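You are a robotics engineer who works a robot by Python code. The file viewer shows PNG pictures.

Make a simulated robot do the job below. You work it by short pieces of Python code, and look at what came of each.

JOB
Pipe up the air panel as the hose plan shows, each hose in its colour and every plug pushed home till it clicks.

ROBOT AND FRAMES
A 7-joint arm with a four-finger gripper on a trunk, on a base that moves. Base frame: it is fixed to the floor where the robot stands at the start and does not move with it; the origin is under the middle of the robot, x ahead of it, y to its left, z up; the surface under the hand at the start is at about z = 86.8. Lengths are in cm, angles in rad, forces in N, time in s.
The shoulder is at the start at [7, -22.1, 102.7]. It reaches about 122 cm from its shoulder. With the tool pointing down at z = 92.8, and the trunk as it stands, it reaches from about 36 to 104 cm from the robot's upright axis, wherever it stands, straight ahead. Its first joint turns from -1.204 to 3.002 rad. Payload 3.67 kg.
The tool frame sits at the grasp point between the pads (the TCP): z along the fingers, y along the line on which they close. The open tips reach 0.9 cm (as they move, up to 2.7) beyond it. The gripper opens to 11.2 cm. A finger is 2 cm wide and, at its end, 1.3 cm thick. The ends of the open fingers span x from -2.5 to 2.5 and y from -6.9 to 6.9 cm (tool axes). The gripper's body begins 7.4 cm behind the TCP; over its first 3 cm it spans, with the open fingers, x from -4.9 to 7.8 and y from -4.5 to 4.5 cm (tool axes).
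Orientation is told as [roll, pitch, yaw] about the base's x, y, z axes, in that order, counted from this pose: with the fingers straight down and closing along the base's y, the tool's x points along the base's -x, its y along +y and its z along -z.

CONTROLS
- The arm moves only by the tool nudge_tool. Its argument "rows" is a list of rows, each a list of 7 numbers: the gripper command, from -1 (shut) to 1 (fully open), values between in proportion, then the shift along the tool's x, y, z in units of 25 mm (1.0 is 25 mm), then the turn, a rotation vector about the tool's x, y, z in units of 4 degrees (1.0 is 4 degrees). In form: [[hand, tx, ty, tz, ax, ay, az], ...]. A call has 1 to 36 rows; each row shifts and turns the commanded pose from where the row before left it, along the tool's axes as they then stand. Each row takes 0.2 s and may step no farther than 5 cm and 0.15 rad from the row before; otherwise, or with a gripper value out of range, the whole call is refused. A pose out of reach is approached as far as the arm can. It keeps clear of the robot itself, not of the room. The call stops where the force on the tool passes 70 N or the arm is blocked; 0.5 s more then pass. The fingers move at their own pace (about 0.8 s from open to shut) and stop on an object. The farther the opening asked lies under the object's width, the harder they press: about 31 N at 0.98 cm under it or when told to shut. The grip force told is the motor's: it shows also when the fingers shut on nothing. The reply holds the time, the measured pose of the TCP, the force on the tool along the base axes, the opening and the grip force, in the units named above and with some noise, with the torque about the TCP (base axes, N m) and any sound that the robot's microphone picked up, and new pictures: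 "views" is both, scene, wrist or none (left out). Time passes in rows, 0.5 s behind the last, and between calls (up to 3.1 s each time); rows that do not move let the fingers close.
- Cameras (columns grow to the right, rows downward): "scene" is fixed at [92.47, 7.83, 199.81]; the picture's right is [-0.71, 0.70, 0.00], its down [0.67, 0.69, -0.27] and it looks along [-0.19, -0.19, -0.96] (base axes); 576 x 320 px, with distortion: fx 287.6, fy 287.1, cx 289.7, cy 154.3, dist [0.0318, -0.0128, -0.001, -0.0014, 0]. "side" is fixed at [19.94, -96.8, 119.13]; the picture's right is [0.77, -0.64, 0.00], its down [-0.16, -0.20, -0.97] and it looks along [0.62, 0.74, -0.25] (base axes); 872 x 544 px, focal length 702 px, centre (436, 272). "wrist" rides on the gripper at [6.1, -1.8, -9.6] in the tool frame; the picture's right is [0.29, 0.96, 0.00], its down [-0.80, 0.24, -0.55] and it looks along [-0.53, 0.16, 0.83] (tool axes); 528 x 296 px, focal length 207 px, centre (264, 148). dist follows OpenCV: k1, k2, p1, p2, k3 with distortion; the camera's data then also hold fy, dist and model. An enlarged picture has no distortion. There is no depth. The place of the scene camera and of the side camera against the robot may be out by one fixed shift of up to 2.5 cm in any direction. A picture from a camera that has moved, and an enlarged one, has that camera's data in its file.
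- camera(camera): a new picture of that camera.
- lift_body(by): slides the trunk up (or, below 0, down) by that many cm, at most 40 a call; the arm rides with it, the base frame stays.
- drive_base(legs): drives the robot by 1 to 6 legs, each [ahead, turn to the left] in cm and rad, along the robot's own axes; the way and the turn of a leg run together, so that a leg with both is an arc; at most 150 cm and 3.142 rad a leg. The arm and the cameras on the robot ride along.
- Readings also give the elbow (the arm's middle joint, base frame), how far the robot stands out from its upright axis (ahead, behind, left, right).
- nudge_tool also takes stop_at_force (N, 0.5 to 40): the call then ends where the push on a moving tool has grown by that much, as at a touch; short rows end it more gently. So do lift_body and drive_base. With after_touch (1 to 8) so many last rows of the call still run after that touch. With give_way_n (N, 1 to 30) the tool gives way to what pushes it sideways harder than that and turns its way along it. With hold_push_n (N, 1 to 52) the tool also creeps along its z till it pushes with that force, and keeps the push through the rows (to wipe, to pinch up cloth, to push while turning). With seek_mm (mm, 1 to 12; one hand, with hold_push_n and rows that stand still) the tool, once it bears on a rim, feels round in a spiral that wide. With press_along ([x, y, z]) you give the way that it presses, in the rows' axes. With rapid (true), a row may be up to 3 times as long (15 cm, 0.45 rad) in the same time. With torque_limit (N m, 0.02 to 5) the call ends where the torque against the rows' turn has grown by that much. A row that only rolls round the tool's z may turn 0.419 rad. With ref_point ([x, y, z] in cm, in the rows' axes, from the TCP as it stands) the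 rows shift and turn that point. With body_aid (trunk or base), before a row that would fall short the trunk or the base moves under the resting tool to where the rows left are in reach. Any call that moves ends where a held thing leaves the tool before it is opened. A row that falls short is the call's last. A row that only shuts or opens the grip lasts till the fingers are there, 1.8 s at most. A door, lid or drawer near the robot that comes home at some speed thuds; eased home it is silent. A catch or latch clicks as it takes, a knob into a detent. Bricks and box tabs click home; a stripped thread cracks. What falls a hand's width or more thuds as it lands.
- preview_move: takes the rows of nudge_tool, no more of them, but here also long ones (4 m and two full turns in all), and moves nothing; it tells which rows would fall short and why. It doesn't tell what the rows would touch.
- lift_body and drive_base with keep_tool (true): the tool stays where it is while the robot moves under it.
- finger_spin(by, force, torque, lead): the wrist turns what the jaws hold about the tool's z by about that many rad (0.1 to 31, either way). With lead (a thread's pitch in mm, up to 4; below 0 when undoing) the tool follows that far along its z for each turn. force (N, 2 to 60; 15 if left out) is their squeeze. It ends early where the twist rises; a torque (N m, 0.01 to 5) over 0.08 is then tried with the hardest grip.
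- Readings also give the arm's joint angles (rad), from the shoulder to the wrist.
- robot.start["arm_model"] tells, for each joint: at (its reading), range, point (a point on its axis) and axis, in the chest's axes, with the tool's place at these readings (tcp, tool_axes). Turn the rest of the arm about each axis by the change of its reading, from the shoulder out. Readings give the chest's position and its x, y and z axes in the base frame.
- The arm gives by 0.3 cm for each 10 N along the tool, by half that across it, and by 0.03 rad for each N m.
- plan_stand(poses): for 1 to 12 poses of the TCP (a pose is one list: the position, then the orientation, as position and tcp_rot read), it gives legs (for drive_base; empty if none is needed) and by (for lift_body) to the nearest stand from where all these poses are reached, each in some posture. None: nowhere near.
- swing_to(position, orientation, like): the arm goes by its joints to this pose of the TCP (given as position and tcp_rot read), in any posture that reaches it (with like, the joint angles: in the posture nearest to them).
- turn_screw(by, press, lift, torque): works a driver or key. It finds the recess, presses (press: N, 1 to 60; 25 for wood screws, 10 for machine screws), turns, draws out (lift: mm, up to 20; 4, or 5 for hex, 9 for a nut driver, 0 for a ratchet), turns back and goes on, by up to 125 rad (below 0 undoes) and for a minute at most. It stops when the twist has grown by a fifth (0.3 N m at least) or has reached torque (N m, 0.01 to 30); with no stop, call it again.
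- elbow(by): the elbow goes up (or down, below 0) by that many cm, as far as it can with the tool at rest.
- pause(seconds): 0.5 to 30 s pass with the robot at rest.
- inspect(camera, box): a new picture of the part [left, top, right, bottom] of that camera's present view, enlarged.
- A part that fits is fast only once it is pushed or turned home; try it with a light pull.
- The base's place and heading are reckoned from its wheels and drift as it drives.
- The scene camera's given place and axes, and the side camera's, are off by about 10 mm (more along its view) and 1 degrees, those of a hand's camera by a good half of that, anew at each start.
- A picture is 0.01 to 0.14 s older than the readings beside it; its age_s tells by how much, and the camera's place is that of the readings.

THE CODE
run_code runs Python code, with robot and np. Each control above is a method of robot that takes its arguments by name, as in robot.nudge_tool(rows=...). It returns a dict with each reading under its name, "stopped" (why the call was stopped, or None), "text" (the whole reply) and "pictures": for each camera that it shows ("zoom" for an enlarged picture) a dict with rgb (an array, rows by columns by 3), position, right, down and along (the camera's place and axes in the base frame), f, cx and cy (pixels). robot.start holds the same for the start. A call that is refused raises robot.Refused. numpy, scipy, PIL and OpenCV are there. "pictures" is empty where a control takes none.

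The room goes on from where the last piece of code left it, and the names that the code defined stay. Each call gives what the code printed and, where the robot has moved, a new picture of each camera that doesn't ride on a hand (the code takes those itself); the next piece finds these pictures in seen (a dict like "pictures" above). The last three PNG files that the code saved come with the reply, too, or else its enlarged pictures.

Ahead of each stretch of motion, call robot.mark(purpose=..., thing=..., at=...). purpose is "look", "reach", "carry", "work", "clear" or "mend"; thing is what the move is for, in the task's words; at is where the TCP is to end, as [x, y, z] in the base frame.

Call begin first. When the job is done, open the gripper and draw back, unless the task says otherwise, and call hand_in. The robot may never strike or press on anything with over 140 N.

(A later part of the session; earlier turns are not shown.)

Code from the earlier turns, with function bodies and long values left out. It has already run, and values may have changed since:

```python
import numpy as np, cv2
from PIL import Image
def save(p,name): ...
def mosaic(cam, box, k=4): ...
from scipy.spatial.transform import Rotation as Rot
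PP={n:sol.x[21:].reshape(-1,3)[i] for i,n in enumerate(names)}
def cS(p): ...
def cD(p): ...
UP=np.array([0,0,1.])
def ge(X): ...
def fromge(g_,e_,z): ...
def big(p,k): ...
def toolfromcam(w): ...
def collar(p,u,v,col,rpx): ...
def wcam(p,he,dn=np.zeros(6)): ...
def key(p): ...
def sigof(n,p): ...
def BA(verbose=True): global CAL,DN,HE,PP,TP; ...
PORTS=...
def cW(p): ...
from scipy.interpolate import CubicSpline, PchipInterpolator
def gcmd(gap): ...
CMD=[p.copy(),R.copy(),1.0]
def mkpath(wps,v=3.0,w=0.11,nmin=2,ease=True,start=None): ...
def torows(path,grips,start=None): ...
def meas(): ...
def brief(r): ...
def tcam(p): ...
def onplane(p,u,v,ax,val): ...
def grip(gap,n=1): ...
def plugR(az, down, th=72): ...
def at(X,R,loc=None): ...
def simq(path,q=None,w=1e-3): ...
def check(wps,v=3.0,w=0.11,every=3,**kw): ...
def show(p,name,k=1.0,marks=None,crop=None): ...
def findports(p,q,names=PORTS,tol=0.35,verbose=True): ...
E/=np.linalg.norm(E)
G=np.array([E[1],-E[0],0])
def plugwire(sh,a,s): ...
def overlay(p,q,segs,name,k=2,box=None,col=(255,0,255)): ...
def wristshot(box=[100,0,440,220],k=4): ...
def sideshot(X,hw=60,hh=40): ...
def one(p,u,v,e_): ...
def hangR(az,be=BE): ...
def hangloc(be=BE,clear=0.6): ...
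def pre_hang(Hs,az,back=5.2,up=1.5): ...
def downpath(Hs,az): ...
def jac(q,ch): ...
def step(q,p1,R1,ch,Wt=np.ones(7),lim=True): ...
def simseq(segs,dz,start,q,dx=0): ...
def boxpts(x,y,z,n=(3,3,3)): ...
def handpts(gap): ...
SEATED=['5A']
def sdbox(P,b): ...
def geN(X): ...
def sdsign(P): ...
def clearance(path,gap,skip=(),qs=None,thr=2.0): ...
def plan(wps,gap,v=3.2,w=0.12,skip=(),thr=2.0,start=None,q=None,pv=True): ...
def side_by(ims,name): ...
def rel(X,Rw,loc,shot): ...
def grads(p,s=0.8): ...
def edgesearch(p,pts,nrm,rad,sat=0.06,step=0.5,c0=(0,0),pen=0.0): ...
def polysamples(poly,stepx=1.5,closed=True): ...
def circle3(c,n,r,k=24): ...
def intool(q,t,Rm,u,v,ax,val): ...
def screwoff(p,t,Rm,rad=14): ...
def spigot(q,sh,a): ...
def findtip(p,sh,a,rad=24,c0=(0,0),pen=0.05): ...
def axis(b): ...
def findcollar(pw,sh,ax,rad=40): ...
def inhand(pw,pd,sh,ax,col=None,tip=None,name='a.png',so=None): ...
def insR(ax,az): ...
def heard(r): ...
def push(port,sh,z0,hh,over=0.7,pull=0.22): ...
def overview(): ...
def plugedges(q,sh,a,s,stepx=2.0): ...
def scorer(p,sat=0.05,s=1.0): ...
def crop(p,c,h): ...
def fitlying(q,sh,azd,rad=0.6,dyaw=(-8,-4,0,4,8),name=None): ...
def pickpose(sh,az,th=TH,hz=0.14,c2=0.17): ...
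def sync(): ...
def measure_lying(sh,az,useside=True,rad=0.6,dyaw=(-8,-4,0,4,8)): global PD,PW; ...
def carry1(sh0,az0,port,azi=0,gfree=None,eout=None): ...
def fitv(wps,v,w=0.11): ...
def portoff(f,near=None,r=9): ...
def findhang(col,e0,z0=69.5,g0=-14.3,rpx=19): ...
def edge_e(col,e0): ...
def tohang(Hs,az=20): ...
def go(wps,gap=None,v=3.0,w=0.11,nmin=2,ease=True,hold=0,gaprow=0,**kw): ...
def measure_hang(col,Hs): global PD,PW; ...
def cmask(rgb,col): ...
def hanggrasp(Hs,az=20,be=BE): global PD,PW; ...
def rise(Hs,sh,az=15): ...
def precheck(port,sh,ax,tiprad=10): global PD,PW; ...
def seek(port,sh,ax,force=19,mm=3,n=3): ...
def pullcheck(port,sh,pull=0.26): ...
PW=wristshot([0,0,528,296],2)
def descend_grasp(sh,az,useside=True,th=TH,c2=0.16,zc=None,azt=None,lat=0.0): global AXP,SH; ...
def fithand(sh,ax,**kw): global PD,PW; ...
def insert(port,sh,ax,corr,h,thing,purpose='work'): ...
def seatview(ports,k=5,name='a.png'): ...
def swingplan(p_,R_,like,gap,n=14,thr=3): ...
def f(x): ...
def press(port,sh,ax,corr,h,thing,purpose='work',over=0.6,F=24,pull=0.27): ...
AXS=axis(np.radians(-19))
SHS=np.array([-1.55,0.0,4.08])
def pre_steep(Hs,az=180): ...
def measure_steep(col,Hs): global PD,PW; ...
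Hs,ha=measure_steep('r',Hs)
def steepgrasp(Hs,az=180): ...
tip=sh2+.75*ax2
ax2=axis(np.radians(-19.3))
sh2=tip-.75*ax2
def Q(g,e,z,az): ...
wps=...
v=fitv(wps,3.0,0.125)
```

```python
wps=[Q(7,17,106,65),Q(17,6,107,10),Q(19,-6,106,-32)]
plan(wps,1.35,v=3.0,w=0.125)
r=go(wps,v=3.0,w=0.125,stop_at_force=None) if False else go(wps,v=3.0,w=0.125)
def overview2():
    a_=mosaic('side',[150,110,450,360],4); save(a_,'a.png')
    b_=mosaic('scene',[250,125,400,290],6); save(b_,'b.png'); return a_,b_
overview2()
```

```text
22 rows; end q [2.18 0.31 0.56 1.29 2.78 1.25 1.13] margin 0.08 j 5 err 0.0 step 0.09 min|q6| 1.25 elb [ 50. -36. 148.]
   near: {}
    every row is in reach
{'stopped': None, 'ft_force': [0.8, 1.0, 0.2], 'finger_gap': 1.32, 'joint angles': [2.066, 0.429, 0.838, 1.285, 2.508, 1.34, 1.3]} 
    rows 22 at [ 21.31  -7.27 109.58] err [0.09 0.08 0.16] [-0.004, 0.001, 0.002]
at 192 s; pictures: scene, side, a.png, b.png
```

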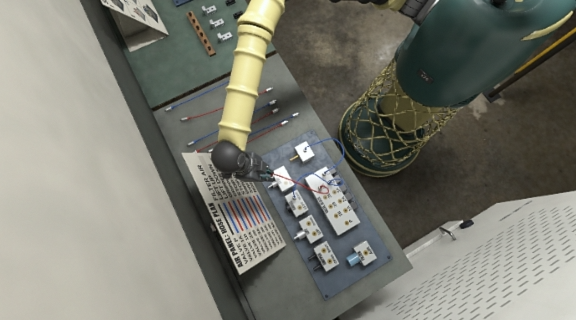

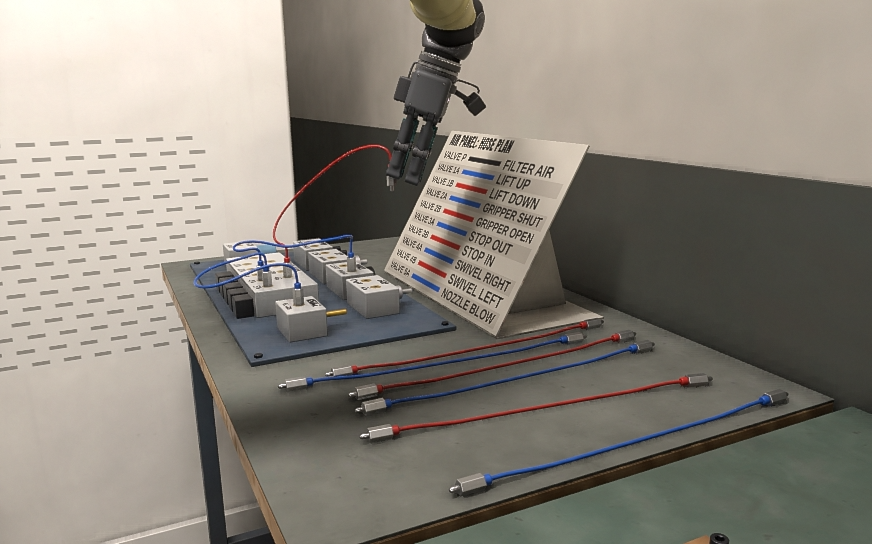

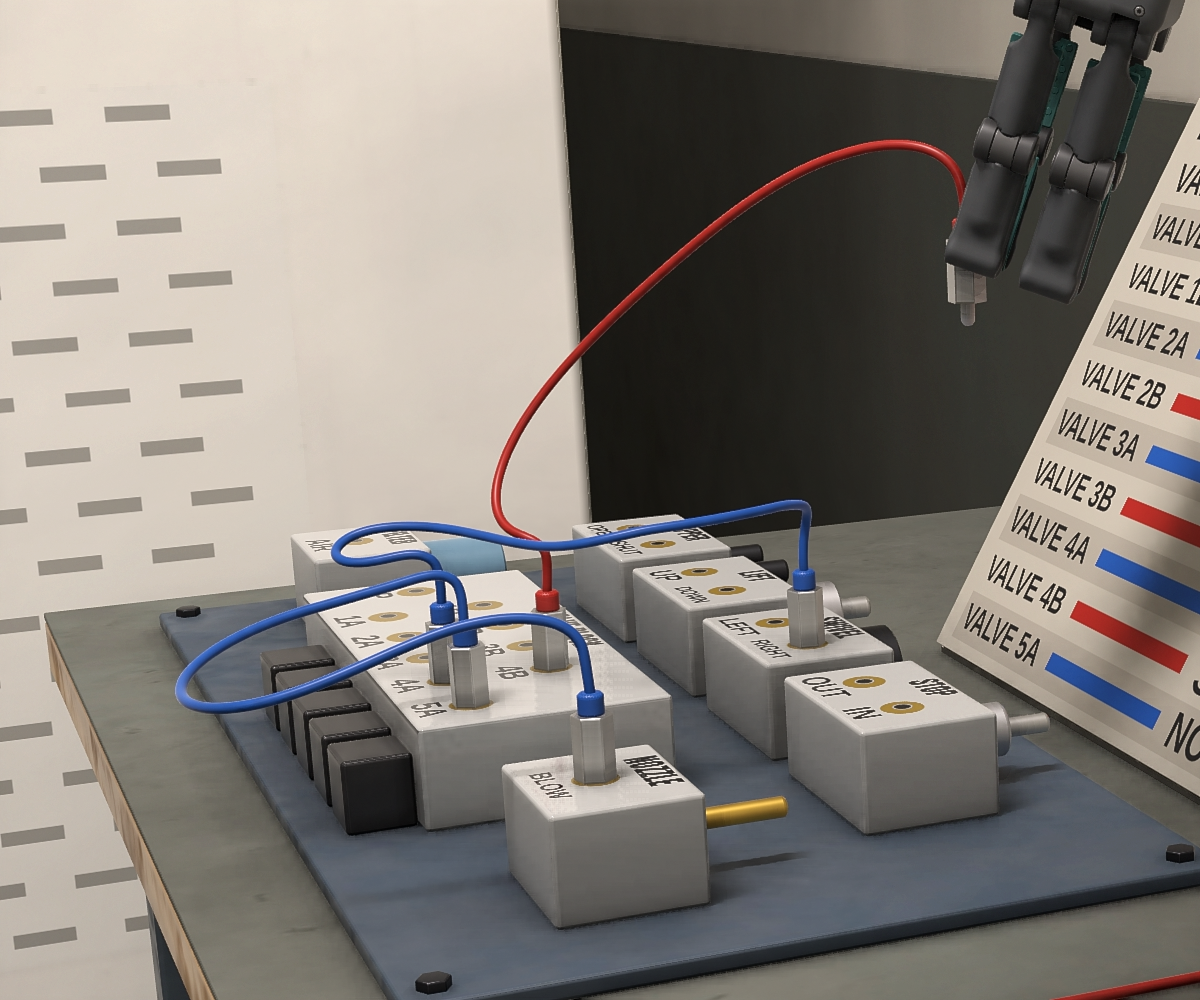

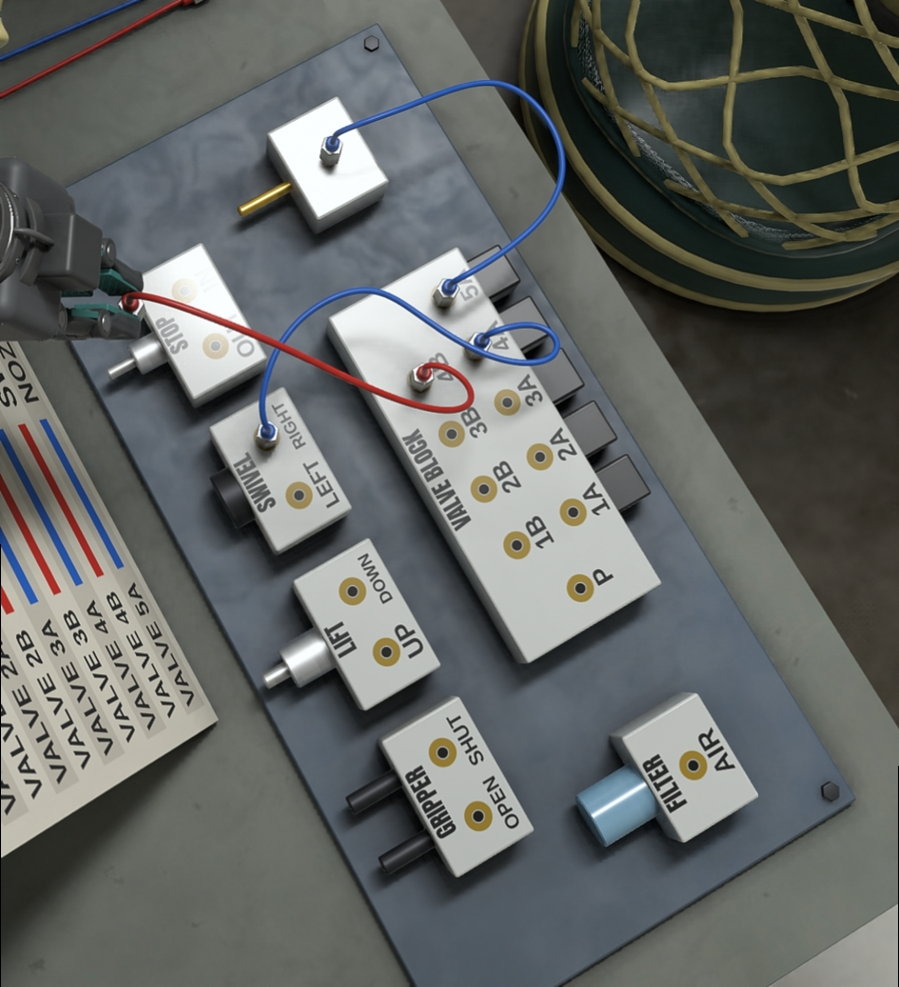

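```python
import time as _t
from scipy.spatial import cKDTree
from scipy.interpolate import splprep,splev
QA=cD(mosaic('side',[130,170,430,380],4)); A2,B2=overview2(); QA2=cD(A2); QB=cS(B2)
M3=np.array([G,E,UP]).T; O3=fromge(0,0,0)
def W(P): return np.asarray(P)@M3.T+O3
def rz(a): return Rot.from_rotvec([0,0,np.radians(a)]).as_matrix()
FLIP=np.diag([1.,-1,-1])
class Hose:
    def __init__(s,pts,N=18,L=34.,k=20.,tau=15.,kt=1.,stub=0.9):
        s.N=N; s.l=np.r_[stub,np.full(N,(L-2*stub)/N),stub]; s.k=k; s.tau=tau; s.kt=kt
        pts=np.array(pts,float); tck,_=splprep(pts.T,s=0,k=2); c=np.array(splev(np.linspace(0,1,600),tck)).T
        d=np.r_[0,np.cumsum(np.linalg.norm(np.diff(c,axis=0),axis=1))]; u=np.r_[0,np.cumsum(s.l)]/L*d[-1]
        X=np.array([np.interp(u,d,c[:,i]) for i in range(3)]).T; T=np.diff(X,axis=0); T/=np.linalg.norm(T,axis=1)[:,None]; T[0]=[0,0,1]; T[-1]=[0,0,-1]
        s.p0=pts[0]; Rs=[np.eye(3)]
        for a,b in zip(T[:-1],T[1:]):
            n=np.cross(a,b); an=np.arctan2(np.linalg.norm(n),a@b); Rs.append(Rot.from_rotvec(n/(np.linalg.norm(n)+1e-12)*an).as_matrix()@Rs[-1])
        s.q=Rot.from_matrix(np.array([a.T@b for a,b in zip(Rs[:-1],Rs[1:])])); s.lam=np.zeros(6); s.Rg=Rs[-1]; s.obs=None
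    def fk(s):
        Q_=s.q.as_matrix(); Rs=np.empty((s.N+2,3,3)); Rs[0]=np.eye(3)
        for i in range(s.N+1): Rs[i+1]=Rs[i]@Q_[i]
        X=np.vstack([s.p0,s.p0+np.cumsum(Rs[:,:,2]*s.l[:,None],axis=0)]); return X,Rs
    def step(s,p,R,c=None):
        X,Rs=s.fk(); n=s.N+1; P=X[1:-1]; A=Rs[1:]; c=c or 4*s.k+250
        mid=(X[1:-1]+X[2:])/2; F=np.zeros((n,3)); F[:,2]=-s.l[1:]
        if s.obs is not None: F+=s.obs(mid)
        Fs=np.cumsum(F[::-1],0)[::-1]; Ms=np.cumsum(np.cross(mid,F)[::-1],0)[::-1]-np.cross(P,Fs)
        g=(s.k*s.q.as_rotvec()*[1,1,s.kt]-np.einsum('nij,ni->nj',A,Ms)).ravel()
        ax=A.transpose(0,2,1); J=np.concatenate([np.cross(ax,(X[-1]-P)[:,None,:]),ax*8],2).reshape(-1,6)
        e=np.r_[p-X[-1],Rot.from_matrix(R@Rs[-1].T).as_rotvec()*8]; e*=min(1,1.0/(np.linalg.norm(e)+1e-9)); lam=s.lam
        def du(l):
            m=J@l-g; d=np.sign(m)*np.maximum(np.abs(m)-s.tau,0)/c; return d,c/2*d@d-l@e+5e-5*l@l
        d,f0=du(lam)
        for it in range(30):
            gr=J.T@d-e+1e-4*lam
            if np.abs(gr).max()<2e-3: break
            a=d!=0; H=(J[a].T@J[a]+1e-3*J.T@J)/c+1e-4*np.eye(6); dl=-np.linalg.solve(H,gr); t=1
            while t>1e-5:
                d2,f2=du(lam+t*dl)
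                if f2<f0+1e-4*t*gr@dl: break
                t*=.4
            lam=lam+t*dl; d,f0=d2,f2
        s.lam=lam; s.q=s.q*Rot.from_rotvec(d.reshape(-1,3))
    def run(s,way,az0=180,sub=4,settle=40):
        # way: rows of (g,e,z shoulder,az)
        way=np.array(way,float); d=np.r_[0,np.cumsum(np.maximum(np.linalg.norm(np.diff(way[:,:3],axis=0),axis=1),np.abs(np.diff(way[:,3]))/3)+1e-3)]
        f=PchipInterpolator(d,way); ss=np.r_[np.linspace(0,d[-1],int(d[-1]*sub)+2),np.full(settle,d[-1])]
        for w in f(ss): s.step(w[:3]+[0,0,3.12],rz(w[3]-az0)@s.Rg)
        return s.curve()
    def curve(s):
        X,_=s.fk(); tck,_=splprep(X.T,s=0.05,k=3); return np.array(splev(np.linspace(0,1,120),tck)).T
def pj(q,C):
    D_=W(C)-q['position']; return np.c_[q['cx']+q['f']*(D_@q['right'])/(D_@q['along']),q['cy']+q['f']*(D_@q['down'])/(D_@q['along'])]
H0=[(4.2,4,94.17),(4.15,4,95.3),(3,4.4,96.4),(-2.5,6.3,94.8),(-8,8.2,91),(-12.6,9.6,86.2),(-14.1,9.9,80),(-14.2,9.9,74.4)]
WAY1=[(-14.2,9.9,71.27,180),(-16.3,10.3,80,178),(-16.5,11.5,92,168),(-12.5,15,101,145),(-4,19.5,104,110)]
WAY2=[(-4,19.5,104,110),(7,17,106,65),(17,6,107,10),(19,-6,106,-32)]
OB=[(QA,[(627,350),(625,315),(612,301),(570,302),(520,298),(470,280),(420,245),(370,185),(335,110),(315,30)]),(QB,[(424,375),(432,364),(480,350),(540,333),(600,320),(650,327),(690,370),(720,430),(735,490),(728,510)]),
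 (QA2,[(546,590),(543,548),(515,533),(497,500),(510,445),(570,360),(650,280),(750,200),(830,158),(890,145),(940,157),(962,195)]),(QB,[(424,375),(437,366),(463,378),(473,398),(455,409),(400,400),(330,370),(250,335),(180,305),(140,295)])]
def floorobs(P):
    F=np.zeros_like(P); top=np.where((P[:,0]>-3.5)&(P[:,0]<18),93.5,np.where(P[:,0]>-12,86.3,0)); pen=np.clip(top-P[:,2],0,1.5); F[:,2]=8*pen*(top-P[:,2]<3); return F
def trial(k,tau,kt=1,N=18):
    h=Hose(H0,N=N,k=k,tau=tau,kt=kt); h.obs=floorobs; c1=h.run(WAY1); c2=h.run(WAY2); er=[]
    for (q,pts),C in zip(OB,(c1,c1,c2,c2)): er.append(cKDTree(pj(q,C)).query(np.array(pts))[0].mean()/(q['f']/((W(C[60])-q['position'])@q['along'])))
    return h,c1,c2,np.array(er)
t0=_t.time()
for k in (5,15,40):
    for tau in (10,25,50):
        h,c1,c2,er=trial(k,tau); print(k,tau,er.round(2),round(_t.time()-t0,1))
```

```text
5 10 [1.28 3.71 4.04 1.68] 0.5
5 25 [1.2  3.05 4.31 1.71] 0.9
5 50 [3.95 4.45 4.25 1.27] 1.4
15 10 [1.15 3.37 3.68 1.69] 1.9
15 25 [1.31 4.44 4.21 1.8 ] 2.4
15 50 [3.91 4.43 4.18 1.3 ] 2.9
40 10 [1.   2.94 3.16 1.73] 3.4
40 25 [1.56 4.83 3.77 1.62] 3.9
40 50 [3.82 4.4  3.68 1.77] 4.4
at 192 s; pictures: a.png, b.png
```

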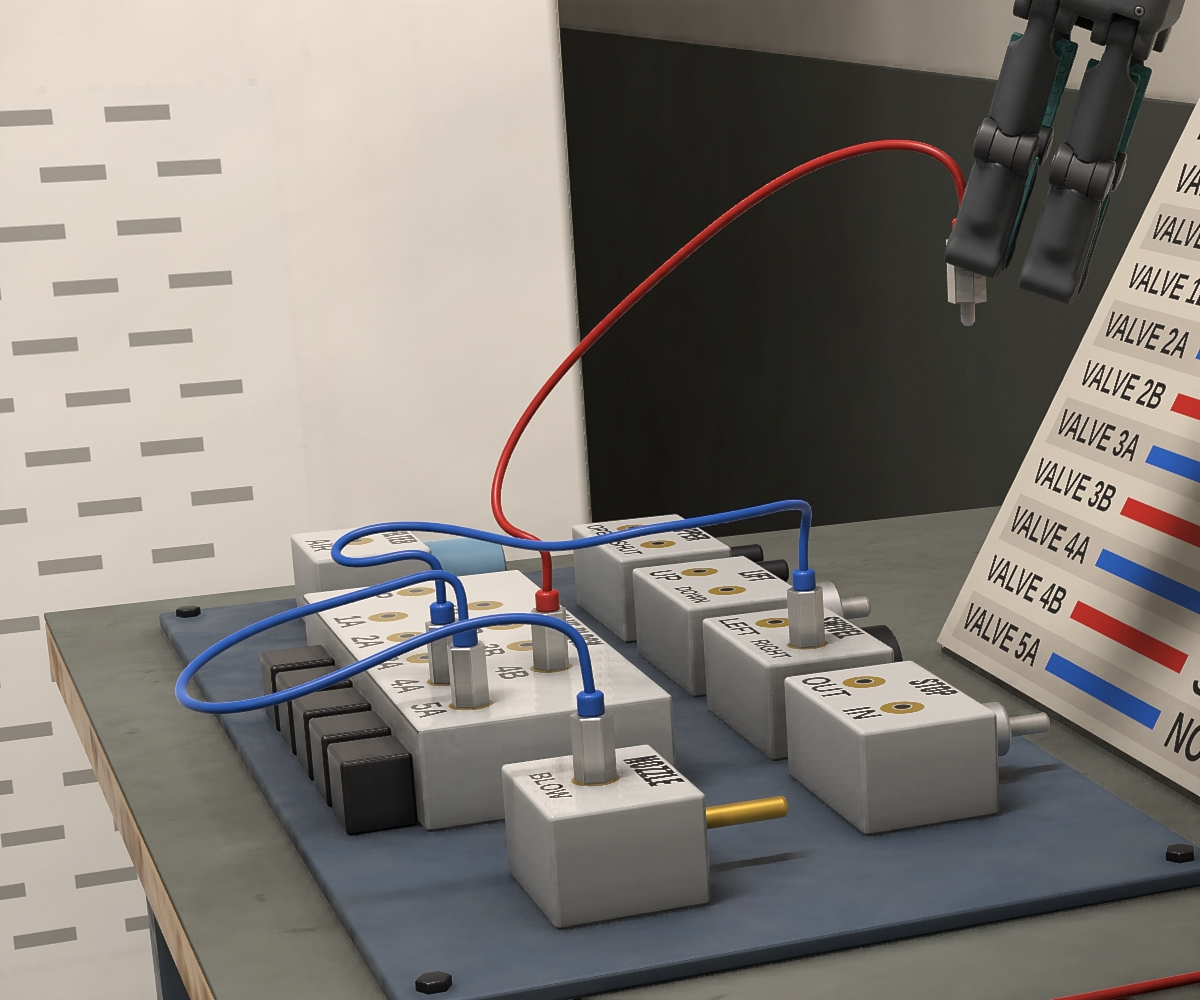

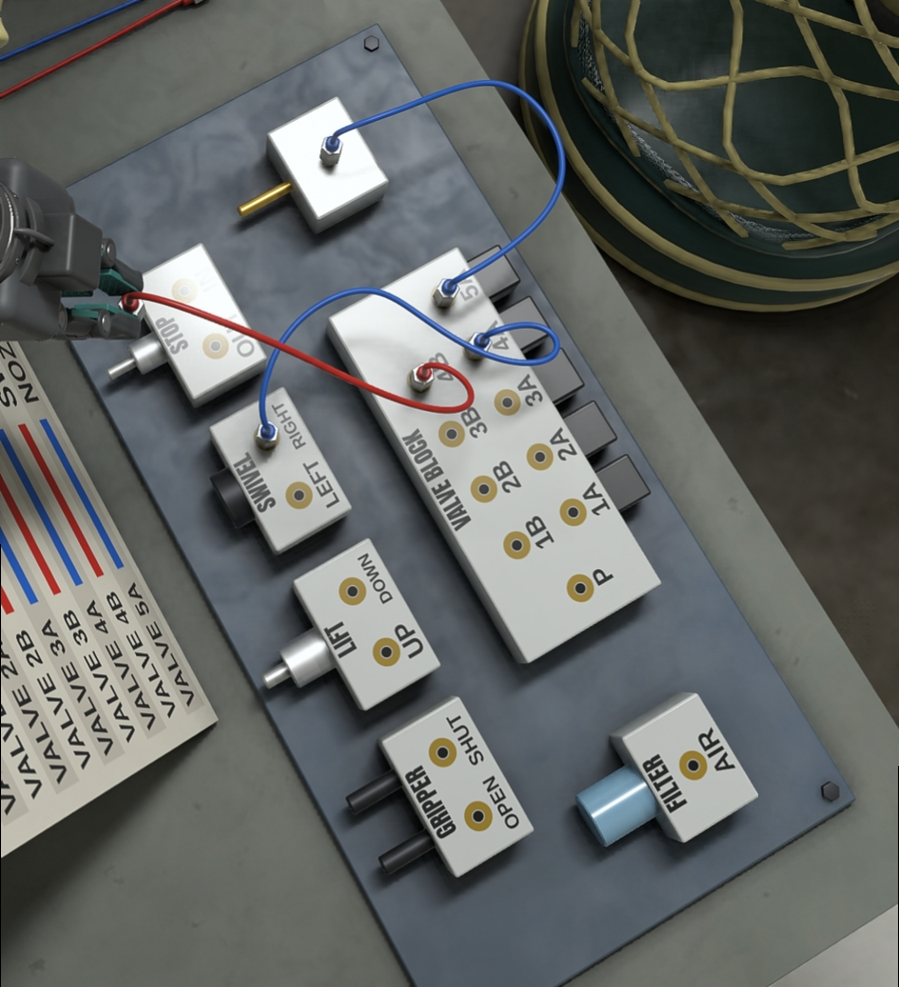

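```python
def step2(s,p,R,c=None):
    X,Rs=s.fk(); n=s.N+1; P=X[1:-1]; A=Rs[1:]
    kv=np.tile([s.k,s.k,s.k*s.kt],n); c=2*kv+s.c0; tau=np.tile([s.tau,s.tau,s.tau*s.tt],n)
    mid=(X[1:-1]+X[2:])/2; F=np.zeros((n,3)); F[:,2]=-s.l[1:]
    if s.obs is not None: F+=s.obs(mid)
    Fs=np.cumsum(F[::-1],0)[::-1]; Ms=np.cumsum(np.cross(mid,F)[::-1],0)[::-1]-np.cross(P,Fs)
    th=s.q.as_rotvec()
    if s.rest is None: s.rest=th*s.r0
    el=th-s.rest; m_=np.linalg.norm(el[:,:2],axis=1); s.rest[:,:2]+=el[:,:2]*(np.maximum(m_-s.yl,0)/(m_+1e-9)*s.cr)[:,None]
    g=kv*(th-s.rest).ravel()-np.einsum('nij,ni->nj',A,Ms).ravel()
    ax=A.transpose(0,2,1); J=np.concatenate([np.cross(ax,(X[-1]-P)[:,None,:]),ax*8],2).reshape(-1,6)
    e=np.r_[p-X[-1],Rot.from_matrix(R@Rs[-1].T).as_rotvec()*8]; e*=min(1,1.0/(np.linalg.norm(e)+1e-9)); lam=s.lam
    def du(l):
        m=J@l-g; d=np.sign(m)*np.maximum(np.abs(m)-tau,0)/c; return d,(c*d)@d/2-l@e+5e-6*l@l
    d,f0=du(lam)
    for it in range(30):
        gr=J.T@d-e+1e-5*lam
        if np.abs(gr).max()<2e-3: break
        w=((d!=0)+1e-3)/c; H=(J.T*w)@J+1e-5*np.eye(6); dl=-np.linalg.solve(H,gr); t=1
        while t>1e-5:
            d2,f2=du(lam+t*dl)
            if f2<f0+1e-4*t*gr@dl: break
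            t*=.4
        lam=lam+t*dl; d,f0=d2,f2
    s.lam=lam; s.q=s.q*Rot.from_rotvec(d.reshape(-1,3))
Hose.step=step2
def mkhose(P,pts=H0):
    h=Hose(pts,N=P.get('N',18),k=P['k'],tau=P['tau'],kt=P['kt'],L=P.get('L',34)); h.tt=P['tt']; h.c0=P['c0']; h.rest=None; h.r0=P['r0']; h.yl=P['yl']; h.cr=P['cr']; h.obs=floorobs; return h
def trial(P):
    h=mkhose(P); c1=h.run(WAY1); c2=h.run(WAY2); er=[]
    for (q,pts),C in zip(OB,(c1,c1,c2,c2)): er.append(cKDTree(pj(q,C)).query(np.array(pts))[0].mean()/(q['f']/((W(C[60])-q['position'])@q['along'])))
    return h,c1,c2,np.array(er)
rng=np.random.default_rng(0); RES=[]; t0=_t.time()
lu=lambda a,b: float(np.exp(rng.uniform(np.log(a),np.log(b))))
while _t.time()-t0<50:
    P=dict(k=lu(5,400),tau=lu(0.5,30),kt=lu(.02,10),tt=lu(.05,5),c0=lu(150,1500),r0=rng.choice([0,rng.uniform(0,1),1]),yl=lu(.03,1),cr=rng.choice([0,lu(.002,.5)]))
    try: RES.append((trial(P)[3],P))
    except Exception as ex: pass
RES.sort(key=lambda a:a[0].mean()); print(len(RES))
for er,P in RES[:12]: print(er.round(2),{k:round(float(v),3) for k,v in P.items()})
```

```text
75
[0.75 0.38 0.77 1.17] {'k': 389.666, 'tau': 12.247, 'kt': 0.409, 'tt': 0.35, 'c0': 1131.41, 'r0': 1.0, 'yl': 0.477, 'cr': 0.165}
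[0.95 0.35 0.89 1.2 ] {'k': 391.19, 'tau': 1.823, 'kt': 0.062, 'tt': 2.879, 'c0': 973.703, 'r0': 0.668, 'yl': 0.771, 'cr': 0.125}
[0.78 0.54 1.33 1.84] {'k': 363.662, 'tau': 5.596, 'kt': 0.146, 'tt': 0.119, 'c0': 705.696, 'r0': 0.195, 'yl': 0.248, 'cr': 0.406}
[1.72 1.03 1.3  0.74] {'k': 300.952, 'tau': 14.115, 'kt': 0.02, 'tt': 2.593, 'c0': 162.06, 'r0': 1.0, 'yl': 0.619, 'cr': 0.0}
[0.89 1.72 2.04 0.75] {'k': 371.83, 'tau': 15.395, 'kt': 2.521, 'tt': 2.992, 'c0': 642.071, 'r0': 0.0, 'yl': 0.066, 'cr': 0.146}
[1.4  0.94 0.61 2.56] {'k': 384.102, 'tau': 1.478, 'kt': 3.492, 'tt': 0.111, 'c0': 578.721, 'r0': 0.958, 'yl': 0.934, 'cr': 0.048}
[1.9  1.41 1.39 1.19] {'k': 291.032, 'tau': 26.308, 'kt': 0.022, 'tt': 2.668, 'c0': 1436.436, 'r0': 0.957, 'yl': 0.908, 'cr': 0.0}
[0.83 2.11 3.09 1.05] {'k': 356.903, 'tau': 3.932, 'kt': 2.161, 'tt': 3.362, 'c0': 448.992, 'r0': 0.0, 'yl': 0.084, 'cr': 0.139}
[1.07 2.26 2.74 1.1 ] {'k': 95.595, 'tau': 5.12, 'kt': 0.994, 'tt': 3.089, 'c0': 221.86, 'r0': 1.0, 'yl': 0.039, 'cr': 0.0}
[2.56 1.97 1.18 1.7 ] {'k': 299.238, 'tau': 8.228, 'kt': 3.345, 'tt': 3.109, 'c0': 574.66, 'r0': 0.0, 'yl': 0.221, 'cr': 0.191}
[1.04 2.09 3.3  1.04] {'k': 42.589, 'tau': 27.244, 'kt': 2.481, 'tt': 0.207, 'c0': 279.208, 'r0': 0.863, 'yl': 0.18, 'cr': 0.013}
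[1.64 1.61 2.82 1.44] {'k': 87.288, 'tau': 1.534, 'kt': 1.576, 'tt': 3.86, 'c0': 200.867, 'r0': 0.865, 'yl': 0.114, 'cr': 0.0}
at 192 s; pictures: none, as the robot has not moved
```

```python
t0=_t.time()
while _t.time()-t0<25:
    P=dict(k=lu(200,4000),tau=lu(0.5,40),kt=lu(.05,5),tt=lu(.05,5),c0=lu(150,1500),r0=rng.choice([0,rng.uniform(0,1),1]),yl=lu(.02,1),cr=rng.choice([0,lu(.002,.5),lu(.002,.5)]))
    try: RES.append((trial(P)[3],P))
    except Exception as ex: pass
while _t.time()-t0<110:
    RES.sort(key=lambda a:a[0].mean()); P=dict(RES[rng.integers(0,5)][1])
    for k in P:
        if k=='r0': P[k]=float(np.clip(P[k]+rng.normal()*.15,0,1))
        else: P[k]=P[k]*np.exp(rng.normal()*.35)
    P['cr']=min(P['cr'],.6)
    try: RES.append((trial(P)[3],P))
    except Exception as ex: pass
RES.sort(key=lambda a:a[0].mean()); print(len(RES))
for er,P in RES[:12]: print(er.round(2),{k:round(float(v),3) for k,v in P.items()})
def drawc(p,q,Cs,k=1):
    im=p['rgb'].copy()
    for C,col in Cs: cv2.polylines(im,[pj(q,C).astype(np.int32)],False,col,2,cv2.LINE_AA)
    return cv2.resize(im,None,fx=k,fy=k,interpolation=cv2.INTER_AREA)
h,c1,c2,er=trial(RES[0][1])
side_by([drawc(A2,QA2,[(c1,(0,200,0)),(c2,(255,255,0))],.8),drawc(B2,QB,[(c1,(0,200,0)),(c2,(255,255,0))],.8)],'a.png')
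```

```text
263
[0.32 0.33 0.34 0.33] {'k': 311.683, 'tau': 3.322, 'kt': 1.283, 'tt': 2.853, 'c0': 111.834, 'r0': 1.0, 'yl': 0.451, 'cr': 0.0}
[0.44 0.33 0.32 0.31] {'k': 295.695, 'tau': 4.083, 'kt': 0.925, 'tt': 1.778, 'c0': 144.498, 'r0': 0.932, 'yl': 0.427, 'cr': 0.0}
[0.41 0.43 0.3  0.29] {'k': 287.886, 'tau': 3.906, 'kt': 1.135, 'tt': 1.109, 'c0': 197.846, 'r0': 1.0, 'yl': 0.581, 'cr': 0.0}
[0.48 0.31 0.43 0.29] {'k': 303.465, 'tau': 2.191, 'kt': 0.935, 'tt': 3.873, 'c0': 80.279, 'r0': 0.906, 'yl': 0.305, 'cr': 0.0}
[0.72 0.32 0.29 0.24] {'k': 334.194, 'tau': 7.696, 'kt': 1.058, 'tt': 1.356, 'c0': 242.923, 'r0': 1.0, 'yl': 0.7, 'cr': 0.0}
[0.5  0.39 0.35 0.41] {'k': 302.865, 'tau': 2.492, 'kt': 0.843, 'tt': 3.044, 'c0': 125.603, 'r0': 0.954, 'yl': 0.245, 'cr': 0.0}
[0.38 0.4  0.37 0.5 ] {'k': 304.329, 'tau': 4.55, 'kt': 0.905, 'tt': 1.667, 'c0': 174.221, 'r0': 1.0, 'yl': 0.542, 'cr': 0.0}
[0.68 0.33 0.33 0.31] {'k': 326.119, 'tau': 5.177, 'kt': 0.947, 'tt': 3.241, 'c0': 58.102, 'r0': 1.0, 'yl': 0.385, 'cr': 0.0}
[0.65 0.29 0.46 0.31] {'k': 407.051, 'tau': 2.81, 'kt': 0.901, 'tt': 2.701, 'c0': 244.022, 'r0': 1.0, 'yl': 0.511, 'cr': 0.0}
[0.59 0.33 0.46 0.32] {'k': 456.655, 'tau': 1.386, 'kt': 0.716, 'tt': 2.699, 'c0': 246.748, 'r0': 1.0, 'yl': 0.375, 'cr': 0.0}
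[0.43 0.44 0.37 0.49] {'k': 281.55, 'tau': 4.045, 'kt': 1.005, 'tt': 1.712, 'c0': 176.81, 'r0': 1.0, 'yl': 0.561, 'cr': 0.0}
[0.62 0.44 0.4  0.33] {'k': 245.654, 'tau': 1.973, 'kt': 1.136, 'tt': 1.296, 'c0': 186.726, 'r0': 0.876, 'yl': 0.932, 'cr': 0.0}
at 192 s; pictures: a.png
```

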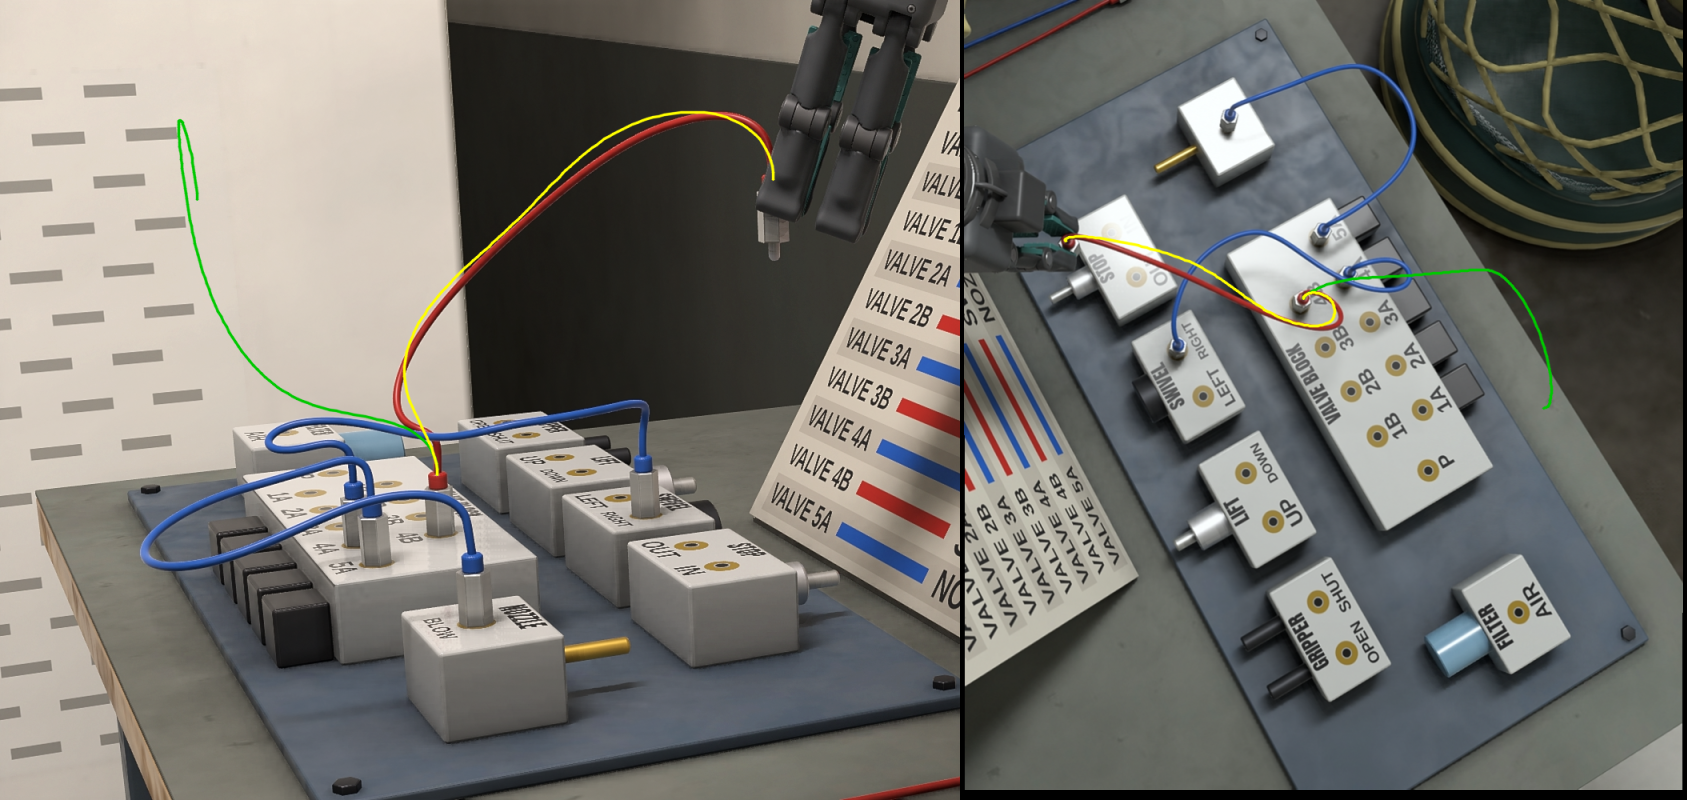

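```python
import copy
PH=dict(k=305,tau=3.5,kt=1.15,tt=2.3,c0=130,r0=1.0,yl=0.5,cr=0.0)
h0,_,_,er=trial(PH); print(er)
def topview(Cs,name='a.png',extra=[],lab=None):
    S_=22; im=np.full((int(62*S_*.62),int(62*S_),3),255,np.uint8); sv=np.full((int(26*S_),int(62*S_),3),255,np.uint8)
    u=lambda g,e:(int((40-e)*S_),int((23-g)*S_)); u2=lambda e,z:(int((40-e)*S_),int((114-z)*S_))
    for n in PORTS:
        c=ge(PP[n]); cv2.circle(im,u(c[0],c[1]),int(.75*S_),(0,0,0),-1 if n in SEATED else 1); cv2.putText(im,n,(u(c[0],c[1])[0]+18,u(c[0],c[1])[1]+20),0,.45,(0,0,0))
        cv2.line(sv,u2(c[1],91),u2(c[1],94.2),(0,0,0),3)
    cv2.line(im,u(-12,40),u(-12,-22),(0,0,0))
    for z in(91,100,110): cv2.line(sv,u2(40,z),u2(-22,z),(200,200,200))
    cols=[(255,0,0),(0,160,0),(0,0,255),(200,150,0),(200,0,200),(0,170,170),(100,100,100),(120,60,0)]
    for i,C in enumerate(Cs):
        cv2.polylines(im,[np.array([u(p[0],p[1]) for p in C])],False,cols[i%8],2,cv2.LINE_AA); cv2.polylines(sv,[np.array([u2(p[1],p[2]) for p in C])],False,cols[i%8],2,cv2.LINE_AA)
        if lab: cv2.putText(im,str(lab[i]),(10,20+22*i),0,.6,cols[i%8],2)
    for C in extra: cv2.polylines(im,[np.array([u(p[0],p[1]) for p in C])],False,(170,170,170),2,cv2.LINE_AA)
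    Image.fromarray(np.vstack([im,sv])).save(name)
Cs=[];lab=[]
for az in(20,0,-30,-60,-90):
    h=copy.deepcopy(h0); Cs.append(h.run([(19,-6,106,-32),(16,3,103,(az-32)/2),(14.6,6.5,97,az),(14.6,6.5,91.05,az)],settle=150)); lab.append(az)
topview(Cs,lab=lab)
```

```text
[0.33 0.37 0.28 0.24]
at 192 s; pictures: a.png
```

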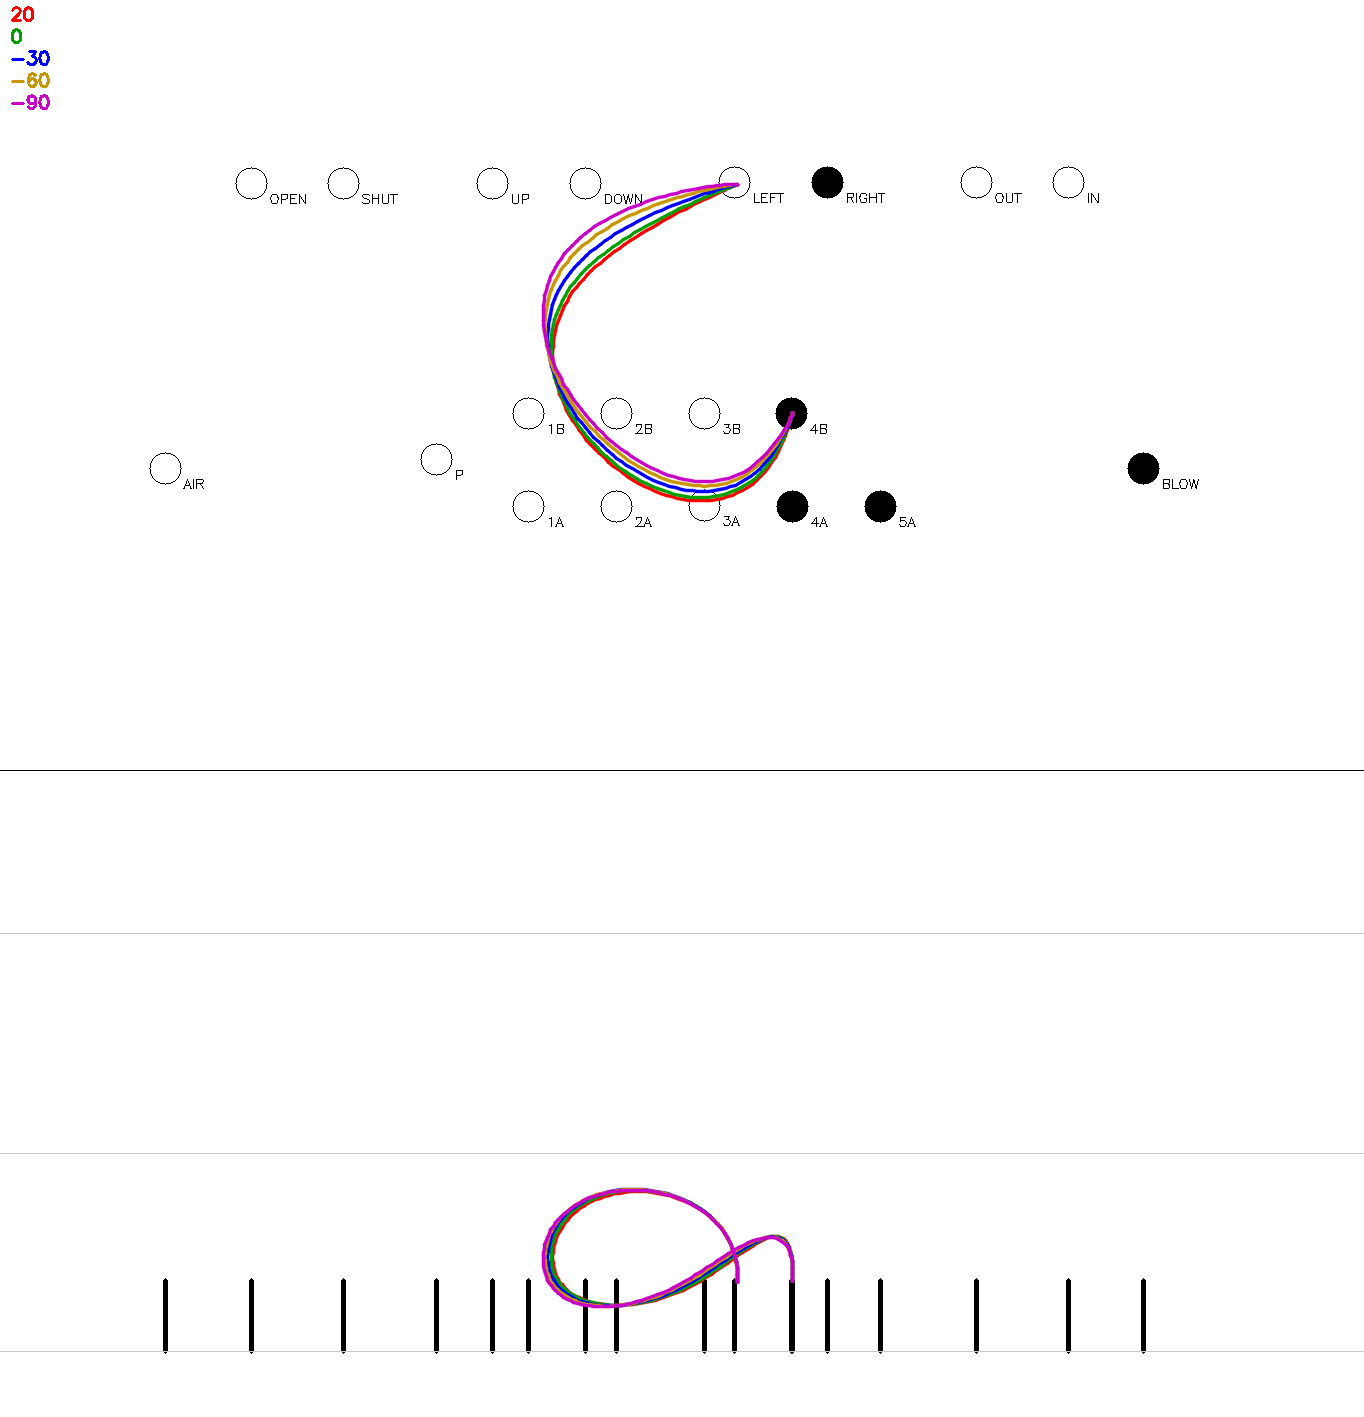

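```python
def cover(C,names=None):
    names=names or [n for n in PORTS if n not in SEATED and n!='LEFT']; out={}
    for n in names:
        c=ge(PP[n]); out[n]=float(np.hypot(C[:,0]-c[0],C[:,1]-c[1]).min())
    return out
def cst(C,names=None): return sum(max(0,3.2-d)**2 for d in cover(C,names).values())
RS=[]; t0=_t.time()
while _t.time()-t0<70:
    az=rng.uniform(-60,150); w1=(rng.uniform(2,24),rng.uniform(-16,6),rng.uniform(96,112),rng.uniform(-60,170)); w2=(rng.uniform(10,20),rng.uniform(-4,10),rng.uniform(96,102),(w1[3]+az)/2+rng.uniform(-20,20))
    if np.linalg.norm(np.array(w1[:3])-[4.2,4,91])>26: continue
    way=[(19,-6,106,-32),w1,w2,(14.6,6.5,94,az),(14.6,6.5,91.05,az)]
    h=copy.deepcopy(h0); C=h.run(way,settle=120,sub=3); RS.append((cst(C),way,C))
RS.sort(key=lambda a:a[0]); print(len(RS))
for c,way,C in RS[:8]: print(round(c,1),np.round(way[1:4],0).tolist())
topview([a[2] for a in RS[:8]],lab=[round(a[1][-1][3]) for a in RS[:8]])
```

```text
191
12.6 [[20.0, -2.0, 106.0, 132.0], [12.0, 4.0, 102.0, 51.0], [15.0, 6.0, 94.0, -57.0]]
12.6 [[15.0, 1.0, 99.0, -4.0], [12.0, 7.0, 102.0, -20.0], [15.0, 6.0, 94.0, -59.0]]
12.7 [[4.0, -2.0, 97.0, 30.0], [13.0, -4.0, 96.0, 3.0], [15.0, 6.0, 94.0, -50.0]]
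12.7 [[5.0, 2.0, 97.0, -50.0], [11.0, -2.0, 101.0, -47.0], [15.0, 6.0, 94.0, -57.0]]
12.7 [[12.0, -3.0, 107.0, -60.0], [12.0, -4.0, 97.0, -50.0], [15.0, 6.0, 94.0, -51.0]]
12.7 [[14.0, 2.0, 108.0, 161.0], [12.0, 5.0, 97.0, 41.0], [15.0, 6.0, 94.0, -50.0]]
12.7 [[8.0, 3.0, 107.0, 1.0], [16.0, 2.0, 100.0, -28.0], [15.0, 6.0, 94.0, -54.0]]
12.7 [[18.0, -12.0, 101.0, -59.0], [13.0, 8.0, 96.0, -41.0], [15.0, 6.0, 94.0, -56.0]]
at 192 s; pictures: a.png
```

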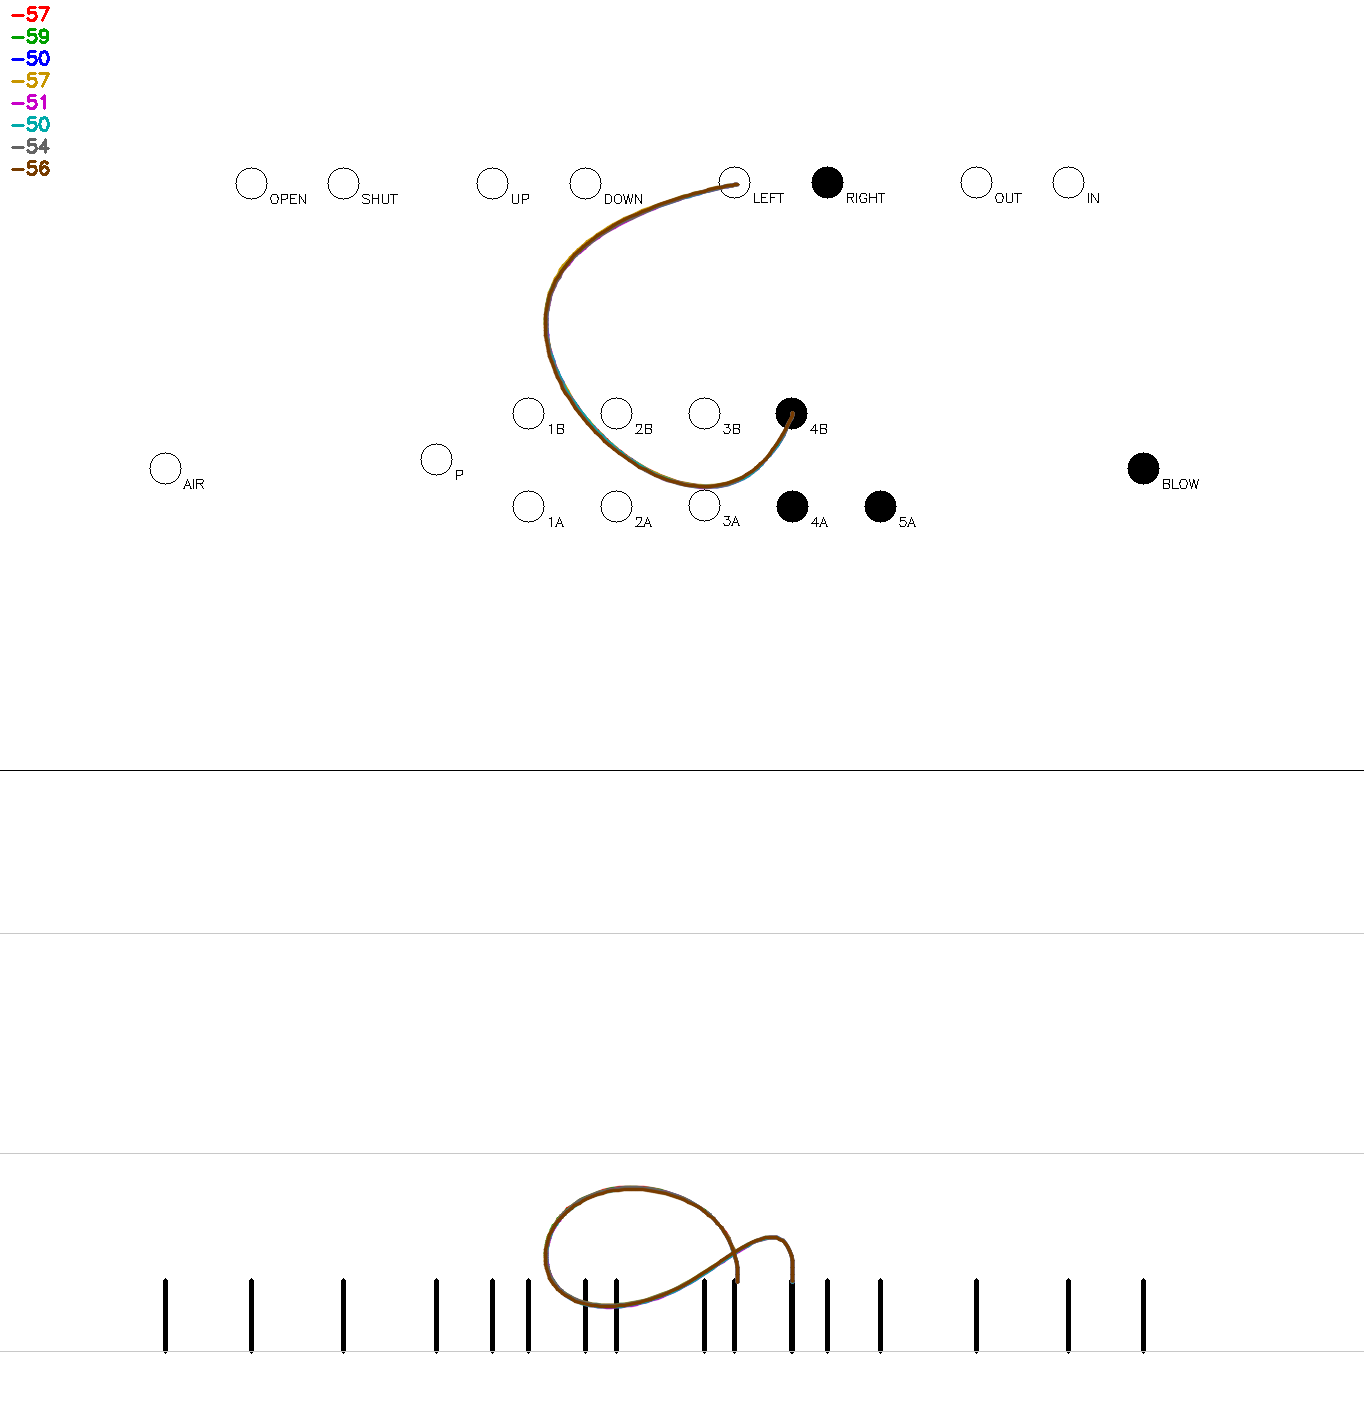

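```python
def settle_from(pts,hang,rot,P=PH,n=500):
    hr=mkhose(P,hang); h=mkhose(P,pts); h.rest=hr.q.as_rotvec()*P['r0']
    Rend=h.Rg; Rt=rz(rot)@hr.Rg; tw=Rot.from_matrix(Rt@Rend.T).as_rotvec()[2]
    p=np.array(pts[-1],float)
    for a in np.r_[np.linspace(0,tw,40),np.full(n,tw)]: h.step(p,rz(np.degrees(a))@Rend)
    return h,np.degrees(tw)
HA=[(0,4,94.17),(-.05,4,95.3),(-1.2,4,96.3),(-5,4,93.5),(-9,4,90),(-12.6,4,86),(-14,4,78),(-14.2,4,70.5)]
C4A=[(0,4,94.17),(-.1,4,95.6),(-2,4,96.3),(-4.3,5,96.5),(-2.5,6.3,97.3),(1,3.5,97.3),(4.5,-1,97),(8.5,-2.3,97.3),(12.5,.3,98),(14.5,2.3,97),(14.6,2.4,94.17)]
C4B=[(4.2,4,94.17),(4.1,4,95.6),(2.5,4,96.3),(.5,5,96.5),(2,6.3,97.3),(4.5,3.5,97.6),(6,-2,97),(10,-3.5,97.3),(13.5,1,98),(14.6,5.8,97.3),(14.6,6.5,94.17)]
Cs=[];lab=[]
for rot in(0,-60,-120,60):
    h,tw=settle_from(C4A,HA,rot); Cs.append(h.curve()); lab.append(('4A',rot,round(tw)))
for rot in(0,-60,-120,-180):
    h,tw=settle_from(C4B,H0,rot); Cs.append(h.curve()); lab.append(('4B',rot,round(tw)))
topview(Cs,lab=lab,extra=[np.array(C4A)])
```

```text
at 192 s; pictures: a.png
```

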